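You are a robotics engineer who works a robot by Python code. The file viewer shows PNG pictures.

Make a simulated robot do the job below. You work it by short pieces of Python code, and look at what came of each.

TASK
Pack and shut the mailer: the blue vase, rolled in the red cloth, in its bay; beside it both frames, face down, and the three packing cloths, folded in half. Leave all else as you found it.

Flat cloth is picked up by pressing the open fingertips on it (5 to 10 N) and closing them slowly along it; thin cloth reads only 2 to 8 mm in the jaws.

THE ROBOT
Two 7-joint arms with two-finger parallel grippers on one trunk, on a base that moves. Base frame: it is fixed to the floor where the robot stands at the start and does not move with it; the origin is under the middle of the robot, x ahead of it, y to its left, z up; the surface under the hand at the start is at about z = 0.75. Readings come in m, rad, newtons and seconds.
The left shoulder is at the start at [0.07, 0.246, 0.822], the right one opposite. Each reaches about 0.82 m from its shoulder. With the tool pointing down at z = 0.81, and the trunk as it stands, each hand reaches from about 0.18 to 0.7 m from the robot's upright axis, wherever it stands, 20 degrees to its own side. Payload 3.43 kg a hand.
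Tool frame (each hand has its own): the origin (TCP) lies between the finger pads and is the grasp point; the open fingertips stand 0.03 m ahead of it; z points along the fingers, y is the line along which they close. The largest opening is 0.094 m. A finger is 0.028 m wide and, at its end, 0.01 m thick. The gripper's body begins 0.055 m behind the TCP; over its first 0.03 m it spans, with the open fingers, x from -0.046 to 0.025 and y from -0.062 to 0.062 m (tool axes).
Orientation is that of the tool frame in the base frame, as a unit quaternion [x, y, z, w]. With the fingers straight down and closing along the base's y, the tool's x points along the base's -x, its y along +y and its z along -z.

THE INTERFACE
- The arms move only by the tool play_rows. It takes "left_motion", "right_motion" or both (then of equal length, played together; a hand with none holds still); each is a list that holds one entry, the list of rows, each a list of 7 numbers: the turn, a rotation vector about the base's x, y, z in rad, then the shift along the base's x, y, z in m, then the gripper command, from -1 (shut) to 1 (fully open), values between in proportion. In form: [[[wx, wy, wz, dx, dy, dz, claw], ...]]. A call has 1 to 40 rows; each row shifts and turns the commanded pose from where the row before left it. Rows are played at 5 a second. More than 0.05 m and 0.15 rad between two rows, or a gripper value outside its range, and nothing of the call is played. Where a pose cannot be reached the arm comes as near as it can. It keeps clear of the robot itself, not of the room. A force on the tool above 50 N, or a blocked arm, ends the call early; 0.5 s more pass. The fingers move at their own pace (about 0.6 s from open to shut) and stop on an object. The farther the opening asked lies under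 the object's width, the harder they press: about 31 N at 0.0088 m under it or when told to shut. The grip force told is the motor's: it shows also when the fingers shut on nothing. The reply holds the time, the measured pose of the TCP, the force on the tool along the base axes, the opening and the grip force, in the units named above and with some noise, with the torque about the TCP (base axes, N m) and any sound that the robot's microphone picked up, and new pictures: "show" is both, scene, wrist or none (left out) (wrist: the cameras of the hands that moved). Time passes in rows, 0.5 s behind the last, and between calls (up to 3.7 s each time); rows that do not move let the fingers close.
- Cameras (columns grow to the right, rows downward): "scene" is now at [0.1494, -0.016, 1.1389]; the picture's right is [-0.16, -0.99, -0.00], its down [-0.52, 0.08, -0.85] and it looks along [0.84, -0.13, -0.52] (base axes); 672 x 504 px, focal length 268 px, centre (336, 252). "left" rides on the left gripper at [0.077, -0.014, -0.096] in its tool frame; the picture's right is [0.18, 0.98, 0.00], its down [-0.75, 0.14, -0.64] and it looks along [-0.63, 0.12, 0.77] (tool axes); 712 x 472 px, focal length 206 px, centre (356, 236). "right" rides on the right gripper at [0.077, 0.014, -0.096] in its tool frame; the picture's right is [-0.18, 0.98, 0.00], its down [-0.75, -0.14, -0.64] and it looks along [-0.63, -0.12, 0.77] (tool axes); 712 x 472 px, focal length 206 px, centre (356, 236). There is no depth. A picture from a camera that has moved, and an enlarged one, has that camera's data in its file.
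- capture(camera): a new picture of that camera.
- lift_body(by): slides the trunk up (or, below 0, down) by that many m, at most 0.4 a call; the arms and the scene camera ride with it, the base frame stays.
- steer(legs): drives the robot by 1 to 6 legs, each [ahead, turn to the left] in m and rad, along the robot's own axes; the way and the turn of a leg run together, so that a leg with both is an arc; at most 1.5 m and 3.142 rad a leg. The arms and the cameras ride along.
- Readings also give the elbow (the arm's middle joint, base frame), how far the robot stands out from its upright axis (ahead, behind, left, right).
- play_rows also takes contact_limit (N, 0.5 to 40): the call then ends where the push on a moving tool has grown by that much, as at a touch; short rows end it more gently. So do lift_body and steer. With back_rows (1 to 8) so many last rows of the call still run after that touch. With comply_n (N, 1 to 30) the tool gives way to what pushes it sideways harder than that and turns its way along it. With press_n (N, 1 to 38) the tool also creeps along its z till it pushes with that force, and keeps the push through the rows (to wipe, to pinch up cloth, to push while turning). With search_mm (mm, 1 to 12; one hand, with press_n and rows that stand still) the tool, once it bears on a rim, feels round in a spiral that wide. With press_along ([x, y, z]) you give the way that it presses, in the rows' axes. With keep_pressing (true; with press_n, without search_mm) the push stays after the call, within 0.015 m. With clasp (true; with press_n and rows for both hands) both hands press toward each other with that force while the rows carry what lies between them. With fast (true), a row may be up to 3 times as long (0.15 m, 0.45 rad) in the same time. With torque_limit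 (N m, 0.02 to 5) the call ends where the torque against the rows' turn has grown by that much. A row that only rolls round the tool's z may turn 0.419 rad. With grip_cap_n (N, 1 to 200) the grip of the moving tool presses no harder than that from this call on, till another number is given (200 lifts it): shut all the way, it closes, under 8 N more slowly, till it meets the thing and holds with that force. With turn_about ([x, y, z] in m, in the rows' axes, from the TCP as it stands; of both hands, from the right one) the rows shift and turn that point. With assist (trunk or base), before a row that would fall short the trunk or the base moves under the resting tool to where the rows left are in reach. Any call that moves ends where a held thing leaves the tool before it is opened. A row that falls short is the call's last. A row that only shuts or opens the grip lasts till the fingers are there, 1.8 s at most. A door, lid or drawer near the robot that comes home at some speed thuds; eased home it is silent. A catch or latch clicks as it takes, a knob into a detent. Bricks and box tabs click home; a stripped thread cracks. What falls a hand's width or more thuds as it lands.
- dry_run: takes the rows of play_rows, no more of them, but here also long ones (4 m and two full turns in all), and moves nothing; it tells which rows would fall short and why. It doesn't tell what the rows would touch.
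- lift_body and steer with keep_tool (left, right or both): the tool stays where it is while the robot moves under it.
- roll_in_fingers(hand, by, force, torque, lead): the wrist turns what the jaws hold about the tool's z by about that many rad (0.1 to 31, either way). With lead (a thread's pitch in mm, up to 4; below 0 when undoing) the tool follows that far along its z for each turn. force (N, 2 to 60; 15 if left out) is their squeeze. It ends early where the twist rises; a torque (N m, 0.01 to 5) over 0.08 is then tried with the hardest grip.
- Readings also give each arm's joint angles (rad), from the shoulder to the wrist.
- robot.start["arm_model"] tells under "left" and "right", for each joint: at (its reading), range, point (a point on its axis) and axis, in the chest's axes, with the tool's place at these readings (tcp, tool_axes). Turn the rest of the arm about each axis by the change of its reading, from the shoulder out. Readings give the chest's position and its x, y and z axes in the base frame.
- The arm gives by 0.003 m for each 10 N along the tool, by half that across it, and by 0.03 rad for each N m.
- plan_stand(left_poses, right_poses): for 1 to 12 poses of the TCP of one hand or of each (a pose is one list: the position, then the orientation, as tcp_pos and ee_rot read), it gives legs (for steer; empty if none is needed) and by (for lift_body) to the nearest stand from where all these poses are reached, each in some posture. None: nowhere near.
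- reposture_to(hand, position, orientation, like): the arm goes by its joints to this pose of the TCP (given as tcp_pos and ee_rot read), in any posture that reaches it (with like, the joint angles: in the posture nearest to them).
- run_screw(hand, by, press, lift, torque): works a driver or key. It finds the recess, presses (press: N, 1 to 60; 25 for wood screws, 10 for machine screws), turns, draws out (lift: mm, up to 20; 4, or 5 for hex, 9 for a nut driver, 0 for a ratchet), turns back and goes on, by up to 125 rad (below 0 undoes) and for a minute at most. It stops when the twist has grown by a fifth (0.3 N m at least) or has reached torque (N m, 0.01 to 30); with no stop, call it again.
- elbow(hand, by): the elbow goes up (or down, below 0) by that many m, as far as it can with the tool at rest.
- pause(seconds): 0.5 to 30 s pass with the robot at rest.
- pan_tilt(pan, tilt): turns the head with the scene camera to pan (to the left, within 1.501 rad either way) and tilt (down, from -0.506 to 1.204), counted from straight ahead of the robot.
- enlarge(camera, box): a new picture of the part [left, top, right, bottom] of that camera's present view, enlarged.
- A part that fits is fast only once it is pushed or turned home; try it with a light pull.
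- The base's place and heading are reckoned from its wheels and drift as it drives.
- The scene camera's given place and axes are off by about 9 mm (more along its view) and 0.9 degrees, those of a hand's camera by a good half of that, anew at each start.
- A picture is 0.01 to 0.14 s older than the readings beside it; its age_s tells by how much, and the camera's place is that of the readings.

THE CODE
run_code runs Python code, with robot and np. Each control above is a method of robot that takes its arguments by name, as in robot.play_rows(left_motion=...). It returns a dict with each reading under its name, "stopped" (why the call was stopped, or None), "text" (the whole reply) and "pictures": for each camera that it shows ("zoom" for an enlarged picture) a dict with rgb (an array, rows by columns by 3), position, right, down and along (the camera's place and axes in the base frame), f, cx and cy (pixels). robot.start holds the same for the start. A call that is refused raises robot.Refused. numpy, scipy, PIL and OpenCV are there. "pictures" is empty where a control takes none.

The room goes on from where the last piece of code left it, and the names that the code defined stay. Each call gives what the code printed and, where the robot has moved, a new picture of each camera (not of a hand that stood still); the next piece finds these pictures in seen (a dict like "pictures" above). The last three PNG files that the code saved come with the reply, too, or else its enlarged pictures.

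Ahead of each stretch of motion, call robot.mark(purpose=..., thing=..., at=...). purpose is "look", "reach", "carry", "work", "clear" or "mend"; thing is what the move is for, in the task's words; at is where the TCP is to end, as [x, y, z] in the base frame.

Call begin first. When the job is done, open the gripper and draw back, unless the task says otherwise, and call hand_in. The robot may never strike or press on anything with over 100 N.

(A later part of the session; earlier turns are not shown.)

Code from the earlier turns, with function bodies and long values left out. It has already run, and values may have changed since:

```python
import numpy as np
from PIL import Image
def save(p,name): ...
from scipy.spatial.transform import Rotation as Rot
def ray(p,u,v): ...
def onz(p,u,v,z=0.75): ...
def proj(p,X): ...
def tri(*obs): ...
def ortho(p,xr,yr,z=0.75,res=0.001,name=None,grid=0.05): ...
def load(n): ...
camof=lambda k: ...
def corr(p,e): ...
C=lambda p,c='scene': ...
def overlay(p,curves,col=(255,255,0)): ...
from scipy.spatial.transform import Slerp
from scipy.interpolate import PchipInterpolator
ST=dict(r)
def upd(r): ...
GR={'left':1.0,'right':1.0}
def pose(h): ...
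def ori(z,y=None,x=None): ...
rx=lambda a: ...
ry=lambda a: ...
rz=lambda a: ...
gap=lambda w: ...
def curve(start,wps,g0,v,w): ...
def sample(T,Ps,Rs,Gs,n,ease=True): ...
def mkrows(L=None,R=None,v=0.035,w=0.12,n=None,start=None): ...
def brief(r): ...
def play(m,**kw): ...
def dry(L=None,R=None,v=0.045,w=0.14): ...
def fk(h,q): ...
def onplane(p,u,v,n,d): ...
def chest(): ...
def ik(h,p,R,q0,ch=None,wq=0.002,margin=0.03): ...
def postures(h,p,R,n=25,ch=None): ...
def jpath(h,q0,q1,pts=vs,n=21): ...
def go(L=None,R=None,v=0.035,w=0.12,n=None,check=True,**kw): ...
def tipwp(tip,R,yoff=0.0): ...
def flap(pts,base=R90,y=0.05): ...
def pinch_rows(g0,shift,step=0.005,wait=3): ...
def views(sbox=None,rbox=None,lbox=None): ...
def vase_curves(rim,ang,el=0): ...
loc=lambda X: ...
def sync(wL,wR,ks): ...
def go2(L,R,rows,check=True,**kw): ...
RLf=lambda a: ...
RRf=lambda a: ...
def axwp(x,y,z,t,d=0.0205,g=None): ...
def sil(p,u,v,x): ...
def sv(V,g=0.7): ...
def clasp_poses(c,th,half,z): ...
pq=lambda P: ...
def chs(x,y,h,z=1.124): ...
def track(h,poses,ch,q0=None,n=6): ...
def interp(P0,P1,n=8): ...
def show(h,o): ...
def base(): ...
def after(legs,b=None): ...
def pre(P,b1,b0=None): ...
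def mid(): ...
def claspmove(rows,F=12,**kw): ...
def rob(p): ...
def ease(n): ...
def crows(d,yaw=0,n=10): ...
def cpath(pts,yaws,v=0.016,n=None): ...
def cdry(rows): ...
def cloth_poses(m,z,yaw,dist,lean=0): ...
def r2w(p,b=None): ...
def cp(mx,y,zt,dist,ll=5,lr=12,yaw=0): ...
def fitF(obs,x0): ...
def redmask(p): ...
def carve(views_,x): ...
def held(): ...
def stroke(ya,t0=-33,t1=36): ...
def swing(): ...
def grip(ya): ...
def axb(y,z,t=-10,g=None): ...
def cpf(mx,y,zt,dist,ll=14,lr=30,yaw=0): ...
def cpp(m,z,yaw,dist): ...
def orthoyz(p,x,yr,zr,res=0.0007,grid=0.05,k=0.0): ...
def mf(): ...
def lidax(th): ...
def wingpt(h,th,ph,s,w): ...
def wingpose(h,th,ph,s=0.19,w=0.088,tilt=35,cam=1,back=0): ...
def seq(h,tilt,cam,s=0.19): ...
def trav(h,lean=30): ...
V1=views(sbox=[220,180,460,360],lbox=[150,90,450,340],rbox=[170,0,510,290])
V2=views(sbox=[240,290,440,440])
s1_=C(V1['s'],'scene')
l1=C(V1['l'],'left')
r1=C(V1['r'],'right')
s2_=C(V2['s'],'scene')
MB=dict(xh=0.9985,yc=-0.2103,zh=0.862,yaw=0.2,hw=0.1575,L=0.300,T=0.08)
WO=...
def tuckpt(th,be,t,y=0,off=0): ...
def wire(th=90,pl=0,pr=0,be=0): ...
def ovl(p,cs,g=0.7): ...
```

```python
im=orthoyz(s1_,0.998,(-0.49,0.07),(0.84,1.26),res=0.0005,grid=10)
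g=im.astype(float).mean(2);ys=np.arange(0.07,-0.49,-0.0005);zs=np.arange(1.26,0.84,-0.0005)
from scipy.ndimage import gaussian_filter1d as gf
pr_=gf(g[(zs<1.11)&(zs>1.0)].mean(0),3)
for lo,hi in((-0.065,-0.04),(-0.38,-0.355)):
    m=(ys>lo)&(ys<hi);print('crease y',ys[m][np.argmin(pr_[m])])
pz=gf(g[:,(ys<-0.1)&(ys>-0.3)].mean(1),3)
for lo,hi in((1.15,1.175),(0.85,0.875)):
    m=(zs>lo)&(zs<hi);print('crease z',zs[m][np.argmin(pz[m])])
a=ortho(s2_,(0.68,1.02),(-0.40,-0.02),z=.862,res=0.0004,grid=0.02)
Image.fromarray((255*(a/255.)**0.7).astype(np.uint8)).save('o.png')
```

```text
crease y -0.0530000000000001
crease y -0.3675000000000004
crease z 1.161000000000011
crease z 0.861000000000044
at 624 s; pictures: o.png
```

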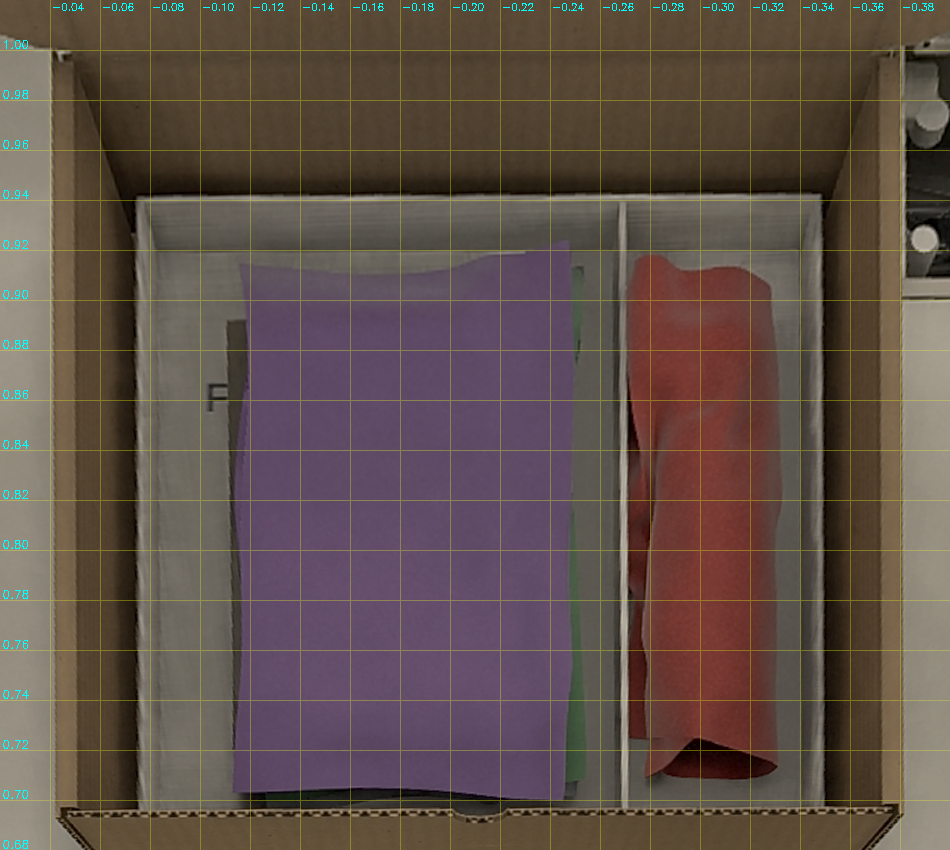

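```python
MB['hw']=0.1572
CAM={'left':-1,'right':1}
def wp_(h,th,ph,back=0,g=None,s=0.2,w=0.100,tilt=40):
    p,R=wingpose(h,th,ph,s,w,tilt,CAM[h],back);return (p,R,g)
def whole(h):
    g=gap(0.04)
    pre_=wp_(h,90,0,0.065,g)
    return [(pre_[0]+[-0.07,0,0.015],pre_[1],g),pre_,wp_(h,90,0,0,g)]+[wp_(h,90,p,0,g) for p in range(15,91,15)]+[wp_(h,t,90,0,g) for t in(80,70,62,55)]+[wp_(h,55,90,0.06,g)]
for h in('left','right'):
    print([w[0].round(3).tolist() for w in whole(h)[:3]])
    o=track(h,[w[:2] for w in whole(h)],None);print([round(a[1],4) for a in o]);print(np.array([a[0] for a in o]).round(2)[[1,2,5,8,12,13]]);print(np.array([a[2] for a in o]).round(2)[[1,2,5,8,12,13]])
dry(L=whole('left'),R=whole('right'))
```

```text
[[0.927, 0.097, 1.119], [0.997, 0.097, 1.104], [0.998, 0.047, 1.062]]
[np.float64(0.0001), np.float64(0.0001), np.float64(0.0), np.float64(0.0), np.float64(0.0), np.float64(0.0001), np.float64(0.0), np.float64(0.0), np.float64(0.0), np.float64(0.0), np.float64(0.0), np.float64(0.0), np.float64(0.0), np.float64(0.0)]
[[ 1.61  0.62  1.34  0.61  0.1  -1.89 -1.07]
 [ 1.57  0.62  1.32  0.75  0.   -1.66 -1.15]
 [ 2.22  0.97  0.59  1.88 -0.8  -0.28 -0.47]
 [ 2.6  -0.18  0.25  2.14  0.34  0.53 -0.36]
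 [ 1.93 -0.37  0.2   2.19 -0.38  2.21 -0.73]
 [ 1.88 -0.37  0.26  2.32 -0.59  2.58 -0.98]]
[[ 0.67  0.19  1.25]
 [ 0.67  0.19  1.24]
 [ 0.57  0.28  1.33]
 [ 0.59 -0.01  1.47]
 [ 0.68 -0.06  1.31]
 [ 0.68 -0.06  1.3 ]]
[[0.93, -0.517, 1.119], [1.0, -0.517, 1.104], [0.999, -0.467, 1.062]]
[np.float64(0.1), np.float64(0.1243), np.float64(0.1423), np.float64(0.141), np.float64(0.0884), np.float64(0.0212), np.float64(0.0), np.float64(0.0), np.float64(0.0), np.float64(0.0), np.float64(0.0003), np.float64(0.0), np.float64(0.0), np.float64(0.0)]
[[ 1.26  0.65  2.54  0.86 -0.17 -2.83 -2.97]
 [ 1.22  0.56  2.54  0.86 -0.23 -2.83 -2.97]
 [ 0.6   1.11  2.54  1.96 -1.53 -1.06 -2.97]
 [ 0.57  0.74  2.43  2.2  -2.3  -1.77 -1.67]
 [ 1.55  0.65  0.6   2.23 -2.83 -2.21 -0.05]
 [ 1.41  0.71  0.62  2.36 -2.83 -2.44 -0.  ]]
[[ 0.67 -0.6   1.2 ]
 [ 0.68 -0.58  1.18]
 [ 0.54 -0.7   1.14]
 [ 0.58 -0.63  1.07]
 [ 0.67 -0.61  1.22]
 [ 0.66 -0.62  1.19]]
left hand would fall short: row 34 (row 34: joint 5, 7 at its end (1 is at the shoulder); short by 0.012 m and 0.017 rad; another posture of the arm reaches the last pose; with assist the robot looks for a place from which the rows are in reach)
right hand would fall short: row 4, 5, 6, 7, 8, 9, 10, 33, 34 (row 4: joint 7 at its end (1 is at the shoulder); short by 0.005 m and 0.035 rad; another posture of the arm reaches the last pose; with assist the robot looks for a place from which the rows are in reach)
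at 624 s; pictures: scene
```

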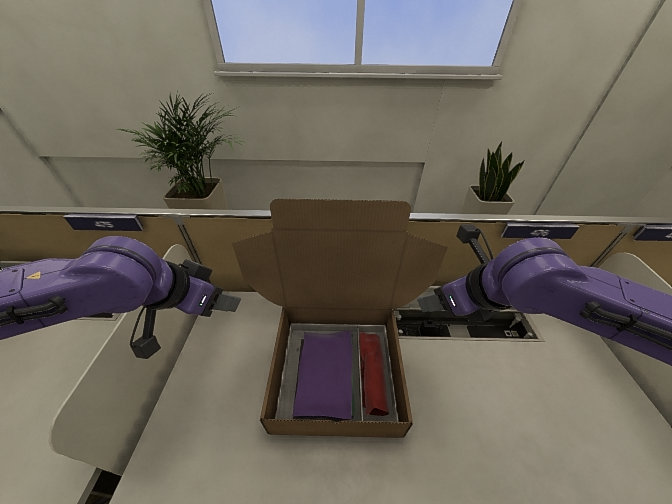

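```python
CAM={'left':-1,'right':-1}
def whole(h,s=0.2,tilt=40,thend=55,w=0.100,wd=True):
    g=gap(0.04);k=dict(s=s,tilt=tilt,w=w)
    pre_=wp_(h,90,0,0.065,g,**k)
    W=[(pre_[0]+[-0.07,0,0.015],pre_[1],g),pre_,wp_(h,90,0,0,g,**k)]+[wp_(h,90,p,0,g,**k) for p in range(15,91,15)]+[wp_(h,t,90,0,g,**k) for t in np.linspace(90,thend,5)[1:]]
    return W+([wp_(h,thend,90,0.055,g,**k)] if wd else [])
for tilt in(30,40,50,60):
  for s in(0.17,0.22):
    print(tilt,s,end=': ');dry(L=whole('left',s,tilt),R=whole('right',s,tilt))
```

```text
30 0.17: every row is in reach
30 0.22: left hand would fall short: row 39, 40 (row 39: the arm would meet the robot's body; short by 0.006 m and 0.0 rad; another posture of the arm reaches the last pose; with assist the robot looks for a place from which the rows are in reach)
40 0.17: every row is in reach
40 0.22: every row is in reach
50 0.17: every row is in reach
50 0.22: right hand would fall short: row 40 (row 40: joint 4, 7 at its end (1 is at the shoulder); short by 0.008 m and 0.0 rad; the last pose is in reach with the trunk moved by -0.45 m; with assist the robot looks for a place from which the rows are in reach)
60 0.17: every row is in reach
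60 0.22: left hand would fall short: row 39 (row 39: joint 4 at its end (1 is at the shoulder); short by 0.017 m and 0.0 rad; the last pose is in reach with the trunk moved by -0.35 m; with assist the robot looks for a place from which the rows are in reach)
right hand would fall short: row 38, 39 (row 38: joint 4 at its end (1 is at the shoulder); short by 0.006 m and 0.0 rad; the last pose is in reach with the trunk moved by -0.4 m; with assist the robot looks for a place from which the rows are in reach)
at 624 s; pictures: scene
```

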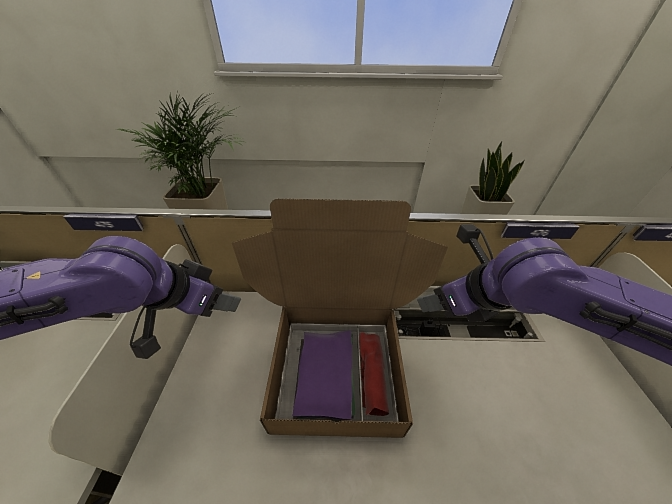

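```python
from scipy.spatial import cKDTree
def boxpts(lo,hi,d=0.005):
    ax=[np.linspace(a,b_,max(2,int(np.ceil((b_-a)/d))+1)) for a,b_ in zip(lo,hi)]
    G=np.stack(np.meshgrid(*ax,indexing='ij'),-1);m=np.zeros(G.shape[:3],bool);m[[0,-1]]=1;m[:,[0,-1]]=1;m[:,:,[0,-1]]=1
    return G[m]
def handparts(h,g):
    cy=-0.014 if h=='left' else 0.014;P={}
    for nm,s in(('f+',1),('f-',-1)):
        f=np.vstack([boxpts([-0.009,g/2,0.015],[0.009,g/2+0.010,0.03],0.003),boxpts([-0.014,g/2,-0.015],[0.014,g/2+0.016,0.015],0.003),boxpts([-0.014,g/2,-0.055],[0.014,g/2+0.024,-0.015],0.004)]);P[nm]=f*[1,s,1]
    P['body']=np.vstack([boxpts([-0.046,-0.062,-0.085],[0.025,0.062,-0.055],0.008),boxpts([-0.046,-0.062,-0.125],[0.035,0.062,-0.085],0.01),boxpts([-0.045,-0.045,-0.24],[0.045,0.045,-0.125],0.012)])
    P['cam']=boxpts([0.06,cy-0.02,-0.13],[0.108,cy+0.02,-0.083],0.008)
    return P
def mailpts(th=90,pl=0,pr=0,be=0,d=0.003):
    o,Q=mf();u,n=lidax(th);ut,nt=lidax(th-be);P={}
    S,Y=np.meshgrid(np.arange(0,MB['L']+1e-6,d),np.arange(-MB['hw'],MB['hw'],d));P['lid']=o+Q.apply(S.reshape(-1,1)*u+Y.reshape(-1,1)*[0,1,0])
    S,Y=np.meshgrid(np.linspace(0,MB['T'],28),np.arange(-.153,.1531,d));P['tuck']=o+Q.apply(u*MB['L']+S.reshape(-1,1)*ut+Y.reshape(-1,1)*[0,1,0])
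    S,W=np.meshgrid(np.arange(0,0.293,d),np.arange(0,0.1051,d));wo=np.array(WO[:-1]);m=W<=np.interp(S,wo[:,0],wo[:,1])+1e-6
    for h,ph in(('left',pl),('right',pr)):
        p0,uu,dd=wingpt(h,th,ph,0,0);P['w'+h[0]]=p0+S[m][:,None]*uu+W[m][:,None]*dd
    P['box']=o+Q.apply(np.vstack([boxpts([-.301,-.17,-.112],[-.298,.17,0],d),boxpts([-.301,.16,-.112],[0,.17,0],d),boxpts([-.301,-.17,-.112],[0,-.16,0],d)]))
    return P
def clear(h,p,R,g,M):
    H=handparts(h,g);out={}
    if '_t' not in M: M['_t']={k:cKDTree(v) for k,v in M.items()}
    for a,pts in H.items():
        X=p+R.apply(pts)
        for k,t in M['_t'].items(): out[a+':'+k]=t.query(X,distance_upper_bound=0.08)[0].min()
    return out
def pathclear(h,wps,M,n=25,start=None,lim=0.03):
    T,Ps,Rs,Gs=curve(start or pose(h),wps,GR[h],0.035,0.12);tt=np.linspace(0,T[-1],n);pp=PchipInterpolator(T,Ps)(tt);rr=Slerp(T,Rot.concatenate(Rs))(tt);gg=np.interp(tt,T,Gs);best={}
    for i in range(n):
        for k,v in clear(h,pp[i],rr[i],(gg[i]+1)/2*0.094,M).items():
            if v<best.get(k,(9,))[0]: best[k]=(round(float(v),3),i)
    print(h,{k:v for k,v in best.items() if v[0]<lim})
KW=dict(s=0.195,tilt=47,w=0.098)
M0=mailpts()
def appr(h):
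    g=gap(0.04);pre_=wp_(h,90,0,0.06,g,**KW);sg=1 if h=='left' else -1
    return [(pre_[0]+[-0.07,sg*0.005,0.015],pre_[1],g),pre_]
for h in('left','right'): pathclear(h,appr(h),M0,lim=0.05)
dry(L=whole('left',**KW),R=whole('right',**KW))
M55=mailpts(55,90,90,0)
for b_ in(0,0.03,0.06): print({k:round(v,3) for k,v in clear('left',*wp_('left',55,90,b_,**KW)[:2],0.004,M55).items() if v<0.04})
for be in(60,80,105): print(be,{k:round(v,3) for k,v in clear('left',*wp_('left',55,90,0,**KW)[:2],0.004,mailpts(55,90,90,be)).items() if v<0.06 and 'tuck' in k})
```

```text
left {'f+:wl': (0.009, 23), 'f-:wl': (0.021, 24)}
right {'f-:wr': (0.011, 23), 'f+:wr': (0.021, 24)}
every row is in reach
{'f+:wl': np.float64(0.002), 'f-:wl': np.float64(0.002), 'body:wl': np.float64(0.007), 'cam:box': np.float64(0.015)}
{'f+:wl': np.float64(0.002), 'f-:wl': np.float64(0.002), 'body:wl': np.float64(0.036), 'cam:box': np.float64(0.032)}
{'f+:wl': np.float64(0.007), 'f-:wl': np.float64(0.007)}
60 {}
80 {'body:tuck': np.float64(0.049)}
105 {'f+:tuck': np.float64(0.059), 'f-:tuck': np.float64(0.059), 'body:tuck': np.float64(0.028)}
at 624 s; pictures: scene
```

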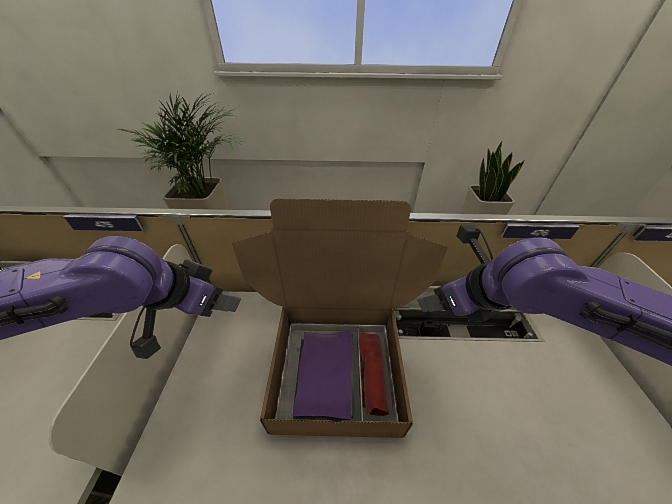

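```python
KW=dict(s=0.203,tilt=45,w=0.099)
def appr(h):
    g=gap(0.04);pre_=wp_(h,90,0,0.07,g,**KW);sg=1 if h=='left' else -1
    return [(pre_[0]+[-0.07,sg*0.005,0.012],pre_[1],g),pre_,wp_(h,90,0,0.045,g,**KW)]
for h in('left','right'): pathclear(h,appr(h),M0,lim=0.05)
print({k:round(v,3) for k,v in clear('left',*wp_('left',55,90,0,**KW)[:2],0.004,M55).items() if v<0.04})
t=robot.dry_run(**{h+'_motion':[sample(*curve(pose(h),whole(h,**KW),GR[h],0.045,0.14),40,False)] for h in('left','right')})['text'];print(t)
if 'every row' in t:
    robot.mark(purpose='reach',thing='wings of the mailer lid',at=[float(v) for v in wp_('left',90,0,0,**KW)[0]])
    r=go(L=appr('left'),R=appr('right'),v=0.03,w=0.14,show='wrist')
    print(ST['left_joint angles'],ST['right_joint angles'],ST['chest position'])
```

```text
left {'f+:wl': (0.019, 21), 'f-:wl': (0.02, 24)}
right {'f-:wr': (0.02, 24), 'f+:wr': (0.02, 24)}
{'f+:wl': np.float64(0.002), 'f-:wl': np.float64(0.002), 'body:wl': np.float64(0.014), 'cam:box': np.float64(0.018)}
every row is in reach
t=628.5 stopped=None
 l p=[0.9972 0.078  1.0964] z=[ 0.   -0.71 -0.7 ] y=[ 1.  0. -0.] F=[-0.4, -1.7, 0.8] M=[0.27, -0.09, -0.04] gap=0.0401 grip=0.1
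 r p=[ 0.9997 -0.4984  1.0964] z=[-0.01  0.7  -0.71] y=[-1.   -0.01  0.  ] F=[1.2, -0.5, 1.1] M=[-0.13, 0.08, 0.15] gap=0.0401 grip=0.0 
 left joints allow a turn about the tool's z of: [2.094, -4.363] | right joints allow a turn about the tool's z of: [4.363, -2.094] | stops so far: 1
[1.763, 0.6, 0.993, 0.731, 0.215, -1.717, -1.162] [1.726, 0.728, 1.143, 0.787, 0.068, -1.742, -1.112] [0.3536, -0.2056, 1.2456]
at 628 s; pictures: scene, right, left
```

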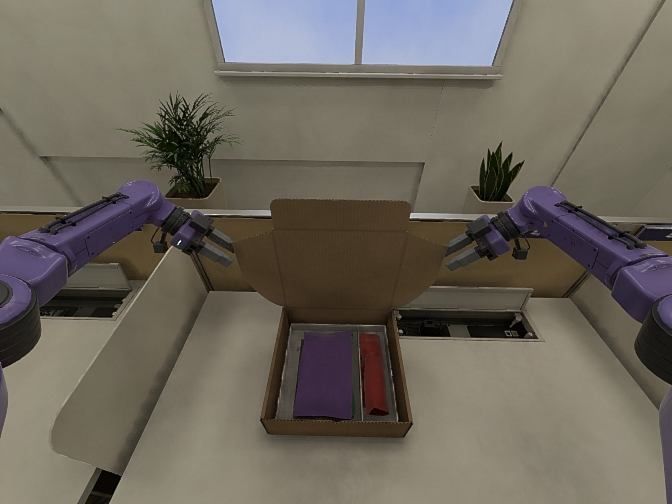

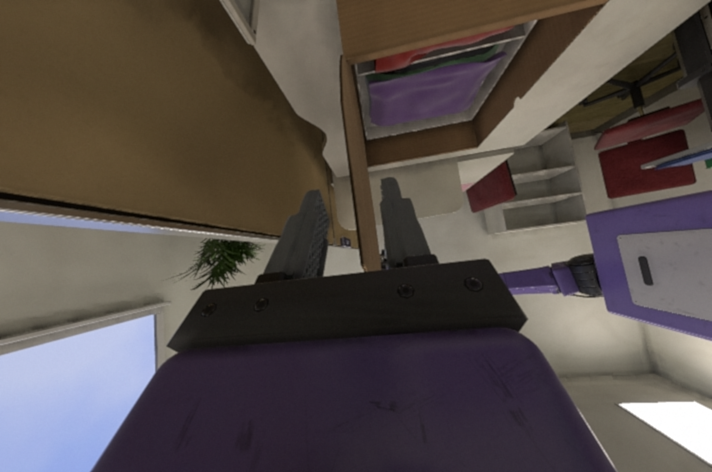

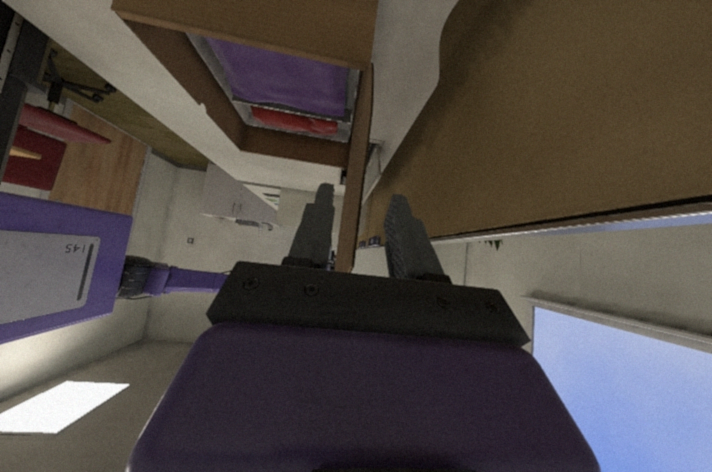

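```python
V=views(lbox=[250,40,460,280],rbox=[250,40,460,280])
l1=C(V['l'],'left');r1=C(V['r'],'right')
Image.fromarray(ovl(l1,wire(),0.6)).save('lz.png');Image.fromarray(ovl(r1,wire(),0.6)).save('rz.png')
```

```text
at 628 s; pictures: lz.png, rz.png
```

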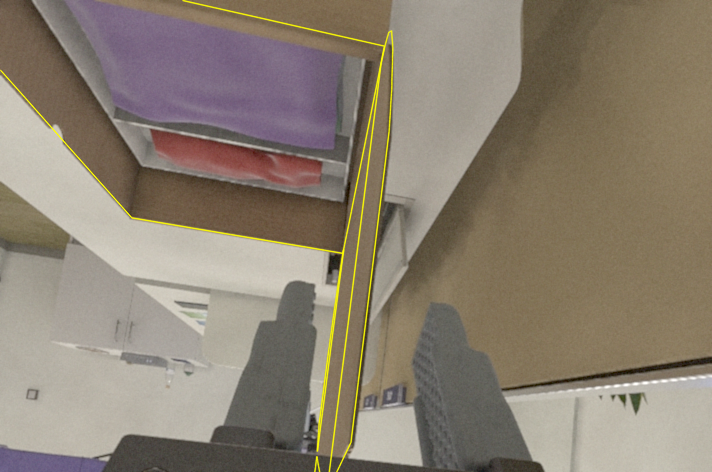

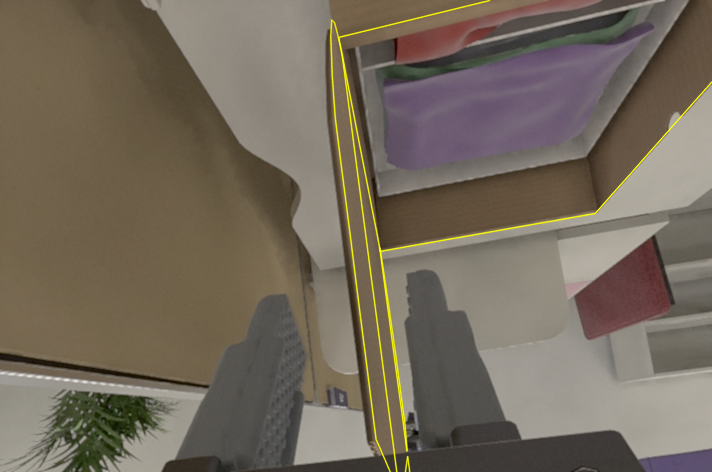

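```python
MB.update(xh=0.9986,yaw=0.3)
H2=('left','right')
def both(fn): return [fn(h) for h in H2]
r=go2(*both(lambda h:[wp_(h,90,0,0,gap(0.016),**KW)]),[5])
rows=[[0,0,0,0,0,0,-1]]*2
r=play({'left_motion':[rows],'right_motion':[rows]},grip_cap_n=15)
print({h:ST.get(h+'_mean force') for h in H2})
robot.mark(purpose='work',thing='wings of the mailer lid',at=[float(v) for v in wp_('left',90,90,0,**KW)[0]])
r=go2(*both(lambda h:[wp_(h,90,p,0,-1,**KW) for p in (9,18,27,36,45)]),[2]*5,contact_limit=12,show='wrist')
```

```text
t=629.9 stopped=None
 l p=[0.9978 0.046  1.0659] z=[ 0.   -0.7  -0.71] y=[ 1.  0. -0.] F=[-0.6, -1.6, 1.1] M=[0.27, -0.1, -0.01] gap=0.0162 grip=0.1
 r p=[ 0.9996 -0.4663  1.0657] z=[-0.    0.71 -0.71] y=[-1.   -0.01 -0.01] F=[0.6, -0.6, 0.4] M=[-0.08, 0.02, 0.1] gap=0.0162 grip=0.0 
 left joints allow a turn about the tool's z of: [1.92, -4.538] | right joints allow a turn about the tool's z of: [4.538, -2.094] | stops so far: 1
t=631.1 stopped=None
 l p=[0.9978 0.0457 1.0654] z=[ 0.   -0.7  -0.71] y=[ 1.    0.01 -0.  ] F=[-0.7, -1.6, 1.7] M=[0.3, -0.09, -0.03] gap=0.0065 grip=25.0
 r p=[ 0.9998 -0.4662  1.0649] z=[-0.    0.71 -0.71] y=[-1.   -0.01 -0.  ] F=[0.2, -1.1, 0.7] M=[-0.16, 0.11, 0.14] gap=0.0066 grip=25.5 
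 left joints allow a turn about the tool's z of: [1.92, -4.538] | right joints allow a turn about the tool's z of: [4.538, -2.094] | stops so far: 1
{'left': [-0.85, -1.89, 1.16], 'right': [0.61, -0.93, 0.78]}
t=635.0 stopped=None
 l p=[0.9271 0.017  1.0651] z=[ 0.51 -0.5  -0.7 ] y=[0.7  0.71 0.  ] F=[-0.9, 1.7, 1.4] M=[-0.15, -0.14, 0.0] gap=0.0065 grip=24.8
 r p=[ 0.9298 -0.4385  1.065 ] z=[ 0.5   0.5  -0.71] y=[-0.71  0.7   0.  ] F=[0.3, -3.2, 0.9] M=[-0.07, 0.15, 0.16] gap=0.0066 grip=24.9 
 left joints allow a turn about the tool's z of: [2.967, -4.887] | right joints allow a turn about the tool's z of: [4.887, -2.967] | stops so far: 1
at 635 s; pictures: scene, right, left
```

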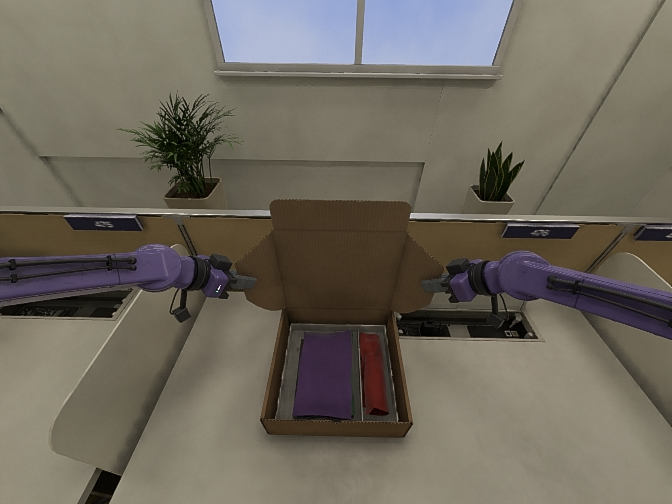

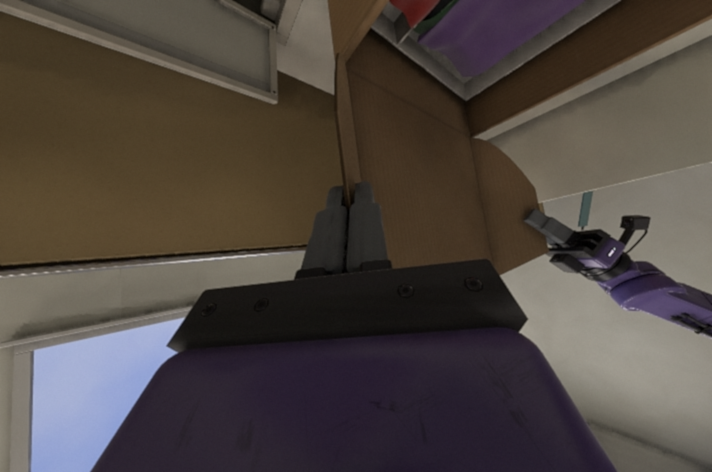

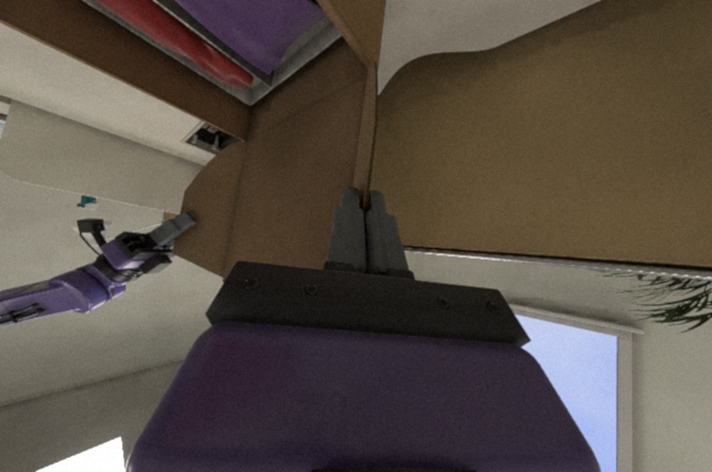

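```python
r=go2(*both(lambda h:[wp_(h,90,p,0,-1,**KW) for p in (54,63,72,82,92)]),[2]*5,contact_limit=12,show='wrist')
print(ST['left_joint angles'],ST['right_joint angles'])
V=views(sbox=[240,190,440,340],lbox=[270,20,450,200],rbox=[260,20,440,200])
Image.fromarray(ovl(C(V['s'],'scene'),wire(90,92,92),0.6)).save('sz.png')
sv({k:V[k] for k in'lr'},0.6)
```

```text
t=639.5 stopped=None
 l p=[ 0.898  -0.0571  1.065 ] z=[ 0.71  0.02 -0.71] y=[-0.04  1.   -0.  ] F=[-2.8, 0.1, 0.0] M=[0.04, -0.18, 0.08] gap=0.0065 grip=24.7
 r p=[ 0.9007 -0.3652  1.0654] z=[ 0.71 -0.02 -0.7 ] y=[0.03 1.   0.  ] F=[0.9, -2.5, 0.9] M=[-0.02, 0.04, 0.06] gap=0.0066 grip=25.5 
 left joints allow a turn about the tool's z of: [0.698, -6.109] | right joints allow a turn about the tool's z of: [1.047, -4.538] | stops so far: 1
[2.59, -0.052, 0.319, 2.098, 0.723, 0.475, -0.784] [2.246, 0.689, 0.709, 2.152, -1.979, -1.094, 2.091]
at 639 s; pictures: scene, right, left, sz.png, lz.png, rz.png
```

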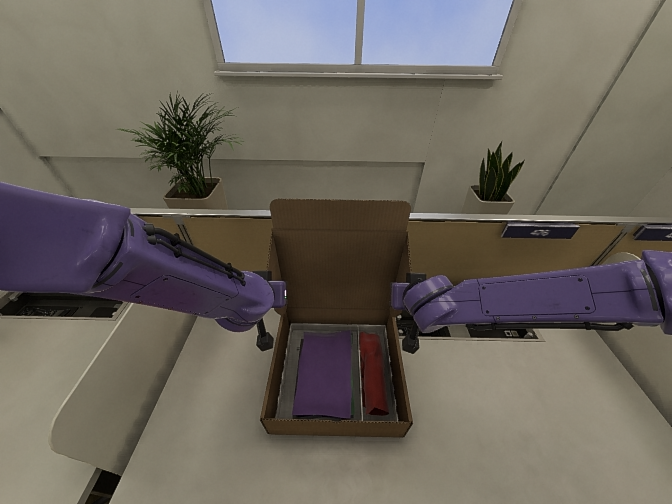

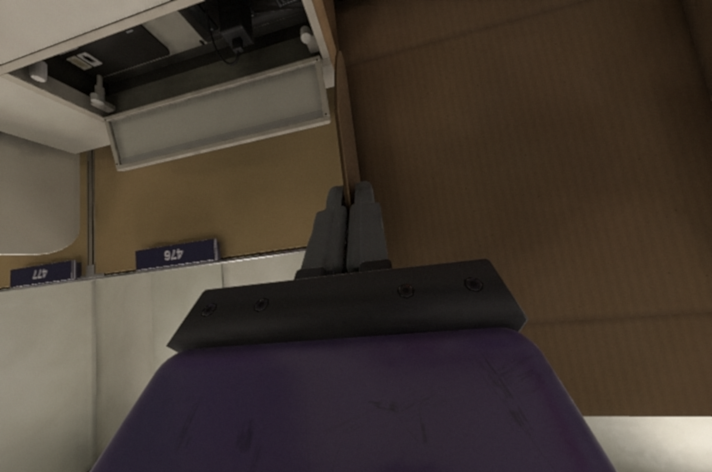

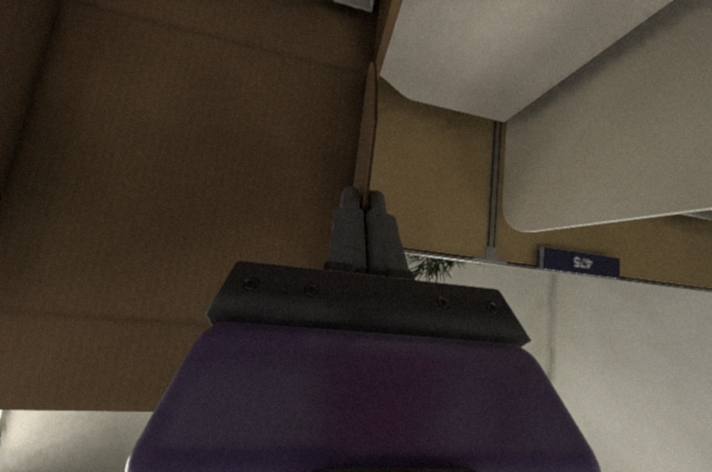

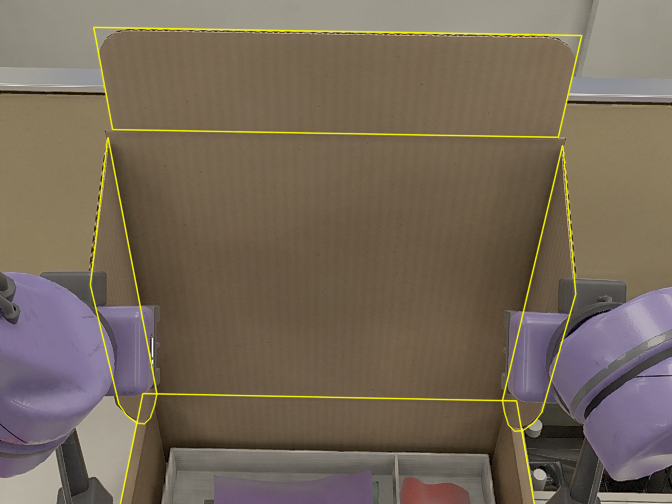

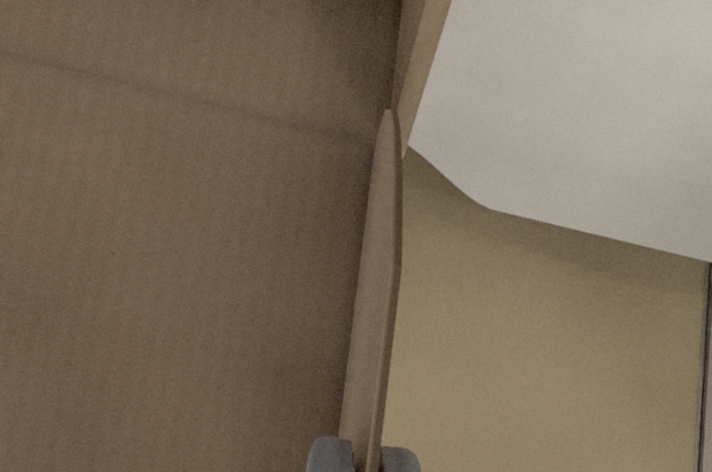

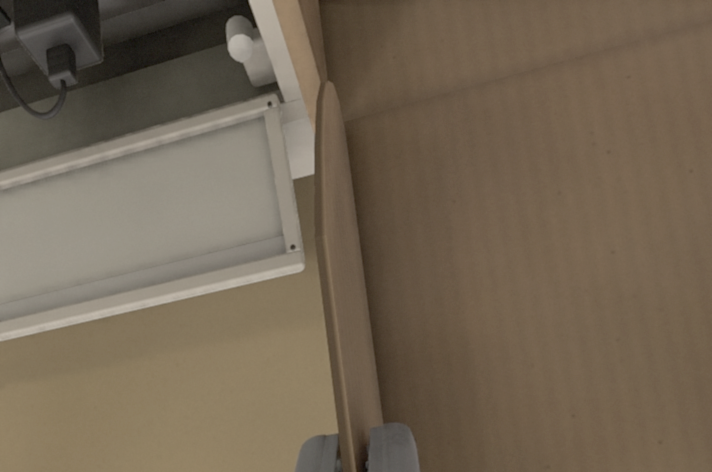

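```python
TH=55
def low(h): return [wp_(h,t,92,0,-1,**KW) for t in np.linspace(90,TH,6)[1:]]
def vert(h,lean=0,cs=1):
    # fingers down, leaning toward the robot by lean, closing along x; camera to the hand's own side (cs=1)
    sg=1 if h=='left' else -1;a=np.radians(lean);o,Q=mf()
    return Q*ori([np.sin(a),0,-np.cos(a)],x=[0,sg*cs,0])
def nearpose(h,pt,lean,g,cs=1):
    # TCP pose that puts the inner edge of the near fingertip at pt
    R=vert(h,lean,cs);z=R.apply([0,0,1]);y=R.apply([0,1,0]);y=y*np.sign(y[0])
    return (pt+y*g/2-z*0.03,R,gap(g))
for h in H2:
  sg=1 if h=='left' else -1
  for cs in(1,-1):
    g=gap(0.03);w0=wp_(h,TH,92,0.055,g,**KW)
    W=low(h)+[w0]
    S=Slerp([0,1],Rot.concatenate([w0[1],vert(h,0,cs)]))
    W+=[(w0[0]+[-0.01,sg*0.06,0.07],S(0.35),g),(np.array([0.77,MB['yc']+sg*0.17,1.22]),S(0.9),g)]
    W+=[nearpose(h,tuckpt(TH,be,0.06,0,0.004),0,0.08,cs) for be in(0,35,70,103)]
    W+=[nearpose(h,tuckpt(t,103,0.055,0,0.004),TH-t,0.075,cs) for t in(40,25,12)]
    W+=[(np.array([0.73,MB['yc'],0.895]),vert(h,15,cs),1)]
    t=robot.dry_run(**{h+'_motion':[sample(*curve(pose(h),W,GR[h],0.045,0.14),40,False)]})['text'];print(h,cs,t)
```

```text
left 1 left hand would fall short: row 9, 10, 11, 12, 13, 14, 15, 16, 17, 18, 19, 20, 21, 22, 23, 24, 25, 26, 27, 28, 29, 30, 31, 32, 35 (row 9: joint 4 at its end (1 is at the shoulder); short by 0.013 m and 0.087 rad; another posture of the arm reaches the last pose; with assist the robot looks for a place from which the rows are in reach)
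left -1 left hand would fall short: row 10, 11, 12, 13, 14, 15, 16, 17, 18, 19, 20, 21, 22 (row 10: joint 4 at its end (1 is at the shoulder); short by 0.016 m and 0.087 rad; another posture of the arm reaches the last pose; with assist the robot looks for a place from which the rows are in reach)
right 1 right hand would fall short: row 8, 9, 10, 11, 12, 13, 14, 15, 16, 17, 18, 19, 20, 21, 22, 23, 24, 25, 26, 27, 28, 29, 30, 31, 32, 33, 34 (row 8: joint 4, 5 at its end (1 is at the shoulder); short by 0.003 m and 0.017 rad; another posture of the arm reaches the last pose; with assist the robot looks for a place from which the rows are in reach)
right -1 right hand would fall short: row 9, 10, 11, 12, 13, 14, 15, 16, 17, 18, 19, 20, 21, 22, 23, 24, 25, 26, 27, 28, 29, 30, 31, 32, 33, 34, 35, 36, 37 (row 9: joint 4, 7 at its end (1 is at the shoulder); short by 0.011 m and 0.052 rad; another posture of the arm reaches the last pose; with assist the robot looks for a place from which the rows are in reach)
at 639 s; pictures: scene
```

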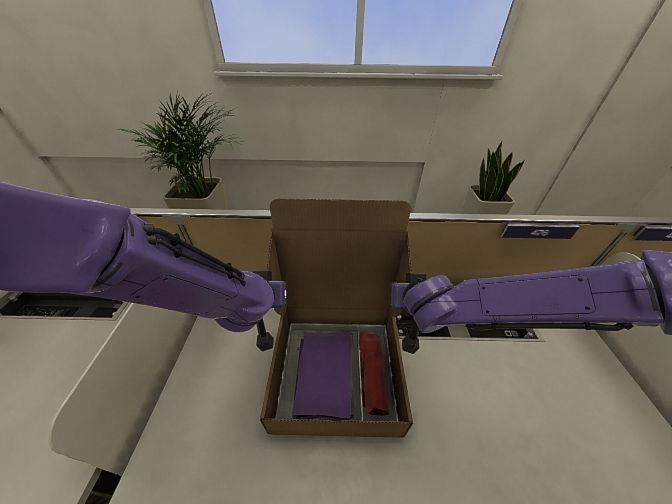

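```python
def short(t):
    import re
    if 'every row' in t: return 'OK'
    m=re.search(r'row ([\d, ]+)\((.*?); short',t);return (m.group(1)+m.group(2)) if m else t
def tuckway(h,cs,pitchfirst=True):
    sg=1 if h=='left' else -1;g=gap(0.03);w0=wp_(h,TH,92,0.055,g,**KW)
    W=low(h)+[w0]
    o,Q=mf();Rp=Q*ori([np.sin(np.radians(30)),0,-np.cos(np.radians(30))],x=[-1,0,0])
    S=Slerp([0,1],Rot.concatenate([w0[1],Rp]));S2=Slerp([0,1],Rot.concatenate([Rp,vert(h,0,cs)]))
    W+=[(w0[0]+[0.0,sg*0.07,0.02],S(0.3),g),(np.array([0.78,MB['yc']+sg*0.25,1.12]),Rp,g),(np.array([0.78,MB['yc']+sg*0.17,1.23]),S2(0.6),g)]
    W+=[nearpose(h,tuckpt(TH,be,0.06,0,0.004),0,0.08,cs) for be in(0,35,70,103)]
    W+=[nearpose(h,tuckpt(t,103,0.055,0,0.004),TH-t,0.075,cs) for t in(40,25,12)]
    W+=[(np.array([0.73,MB['yc'],0.895]),vert(h,15,cs),1)]
    return W
for dx in(0,0.05,0.09):
  b1=after([[-dx,0]])
  for h in H2:
    for cs in(1,-1):
      W=[pre(pose(h),b1)+(-1,)]+[pre(w[:2],b1)+(w[2],) for w in tuckway(h,cs)]
      t=robot.dry_run(**{h+'_motion':[sample(*curve(pose(h),W,GR[h],0.045,0.14),40,False)]})['text'];print(dx,h,cs,short(t))
```

```text
0 left 1 9, 10, 11, 12, 13, 14, 15, 16, 17, 18, 19, 20, 21, 22 row 9: joint 4 at its end (1 is at the shoulder)
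0 left -1 9, 10, 11, 12, 13, 14, 15, 16, 17, 25, 26, 27, 34, 35, 36 row 9: joint 4 at its end (1 is at the shoulder)
0 right 1 8, 9, 10, 11, 12, 13, 14, 15, 16, 17, 18, 19, 20, 21, 22, 27, 30, 35, 36 row 8: joint 4 at its end (1 is at the shoulder)
0 right -1 8, 9, 10, 11, 12, 13, 14, 15, 16, 17, 18, 24, 25, 26, 27, 32, 33, 34, 35, 36 row 8: joint 4 at its end (1 is at the shoulder)
0.05 left 1 19, 20, 21, 22, 23, 24, 25, 26, 27, 28, 33, 34, 35, 36 row 19: joint 7 at its end (1 is at the shoulder)
0.05 left -1 OK
0.05 right 1 10, 11, 12, 13, 14, 15, 16, 17, 18, 19, 20, 34, 35, 36 row 10: joint 4 at its end (1 is at the shoulder)
0.05 right -1 10, 11, 12, 13, 14, 15, 16, 17, 18, 25, 26, 27, 28, 34, 35, 36 row 10: joint 4 at its end (1 is at the shoulder)
0.09 left 1 OK
0.09 left -1 OK
0.09 right 1 OK
0.09 right -1 34, 35, 36, 37, 38, 39, 40 row 34: the arm would meet the robot's body
at 639 s; pictures: scene
```

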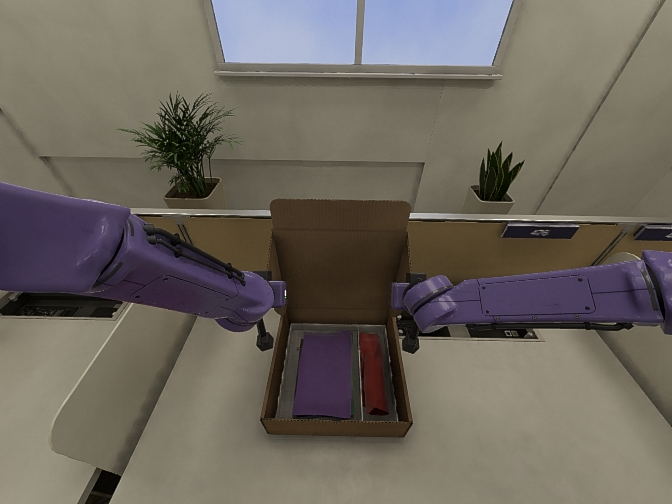

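```python
r=upd(robot.steer(legs=[[-0.10,0]],keep_tool='both',contact_limit=15));brief(r);print(base())
print(ST['left_joint angles'],ST['right_joint angles'])
V=views(sbox=[250,180,430,315],lbox=[270,20,450,200],rbox=[260,20,440,200])
Image.fromarray(ovl(C(V['s'],'scene'),wire(90,92,92),0.6)).save('sz.png')
Image.fromarray(ovl(C(V['l'],'left'),wire(90,92,92),0.6)).save('lz.png')
Image.fromarray(ovl(C(V['r'],'right'),wire(90,92,92),0.6)).save('rz.png')
```

```text
t=643.3 stopped=None
 l p=[ 0.8978 -0.0568  1.0649] z=[ 0.7   0.03 -0.71] y=[-0.04  1.    0.  ] F=[-1.6, 1.3, 0.6] M=[0.02, 0.04, 0.02] gap=0.0065 grip=24.1
 r p=[ 0.9002 -0.3643  1.0653] z=[ 0.71 -0.02 -0.71] y=[0.03 1.   0.  ] F=[-0.2, -0.9, 0.0] M=[-0.04, 0.01, -0.02] gap=0.0065 grip=25.4 
 stops so far: 1
[ 0.2562 -0.2098  0.024 ]
[2.416, -0.267, 0.11, 1.686, 1.072, 0.129, -0.852] [2.103, 0.545, 0.764, 1.744, -1.871, -0.902, 1.815]
at 643 s; pictures: scene, sz.png, lz.png, rz.png
```

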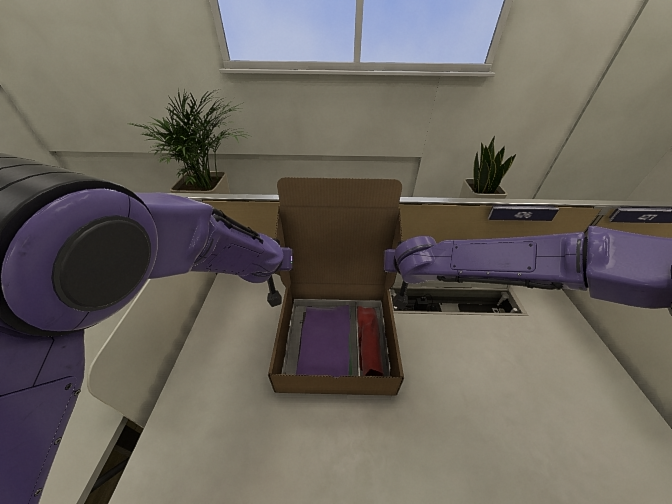

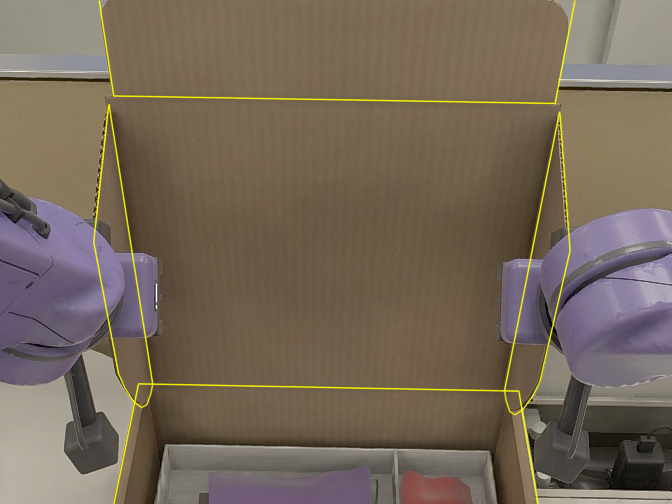

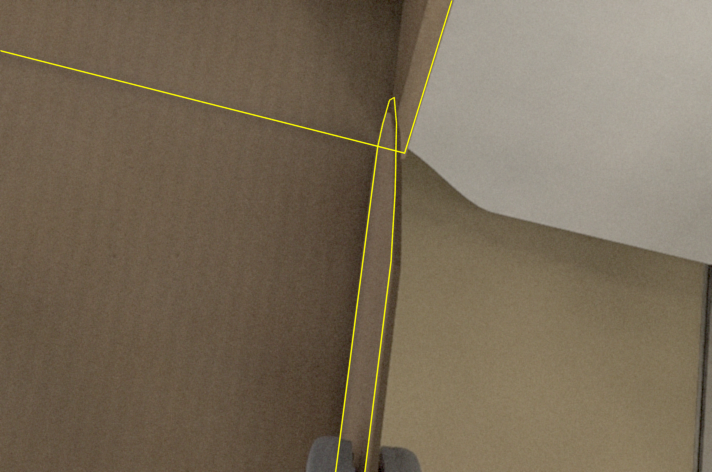

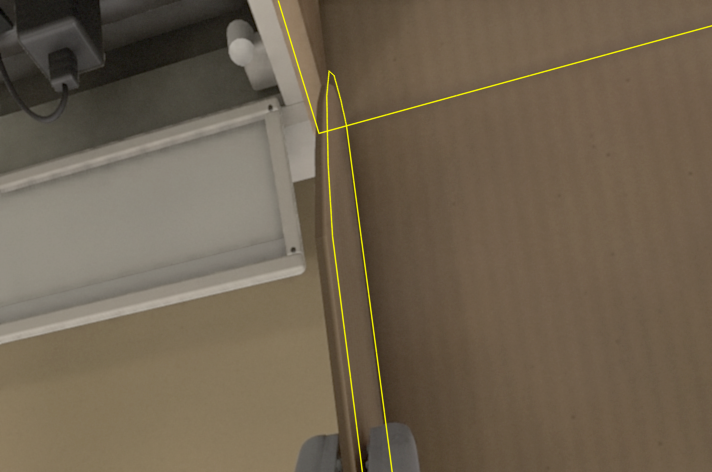

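```python
for h in H2:
    for cs in(1,-1):
        t=robot.dry_run(**{h+'_motion':[sample(*curve(pose(h),tuckway(h,cs),GR[h],0.045,0.14),40,False)]})['text'];print(h,cs,short(t))
robot.mark(purpose='work',thing='mailer lid',at=[float(v) for v in low('left')[-1][0]])
r=go2(low('left'),low('right'),[2]*5,contact_limit=8,show='wrist')
print(ST['left_joint angles'],ST['right_joint angles'])
```

```text
left 1 OK
left -1 OK
right 1 OK
right -1 33, 34, 35, 36 row 33: the arm would meet the robot's body
t=649.5 stopped=None
 l p=[ 0.7996 -0.0574  0.9727] z=[ 0.99  0.03 -0.17] y=[-0.03  1.   -0.03] F=[-0.4, 0.7, 3.4] M=[0.04, -0.12, 0.04] gap=0.0065 grip=25.4
 r p=[ 0.8011 -0.3655  0.9732] z=[ 0.99 -0.02 -0.17] y=[0.02 1.   0.02] F=[0.2, -1.8, 3.6] M=[-0.15, -0.17, 0.25] gap=0.0066 grip=25.0 
 left joints allow a turn about the tool's z of: [0.524, -4.712] | right joints allow a turn about the tool's z of: [0.175, -3.142] | stops so far: 1
[1.991, -0.195, 0.218, 1.97, -0.236, 1.709, -0.616] [1.625, 0.635, 0.726, 2.019, -2.871, -1.74, 2.855]
at 649 s; pictures: scene, right, left
```

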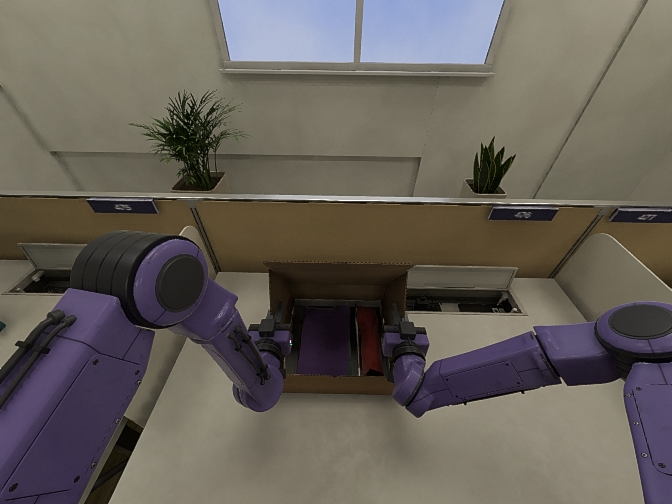

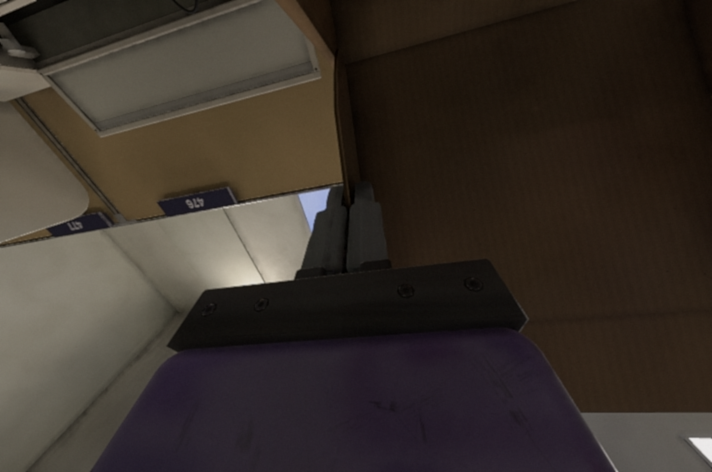

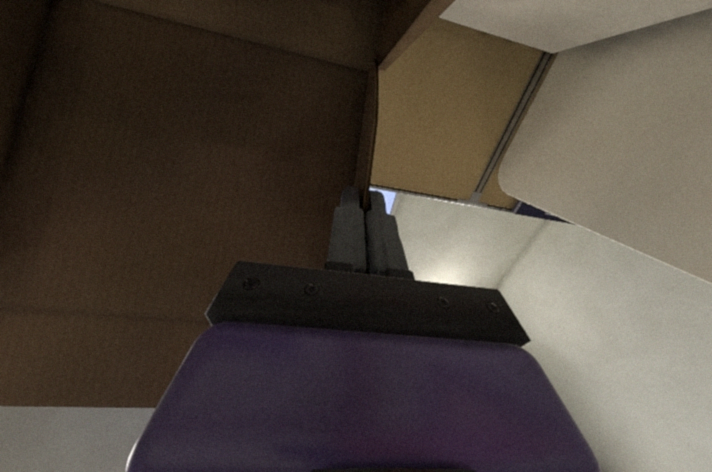

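```python
V=views(sbox=[250,245,430,380],lbox=[310,20,430,140],rbox=[285,10,405,130])
Image.fromarray(ovl(C(V['s'],'scene'),wire(55,92,92),0.55)).save('sz.png')
sv({k:V[k] for k in'lr'},0.5)
```

```text
at 649 s; pictures: sz.png, lz.png, rz.png
```

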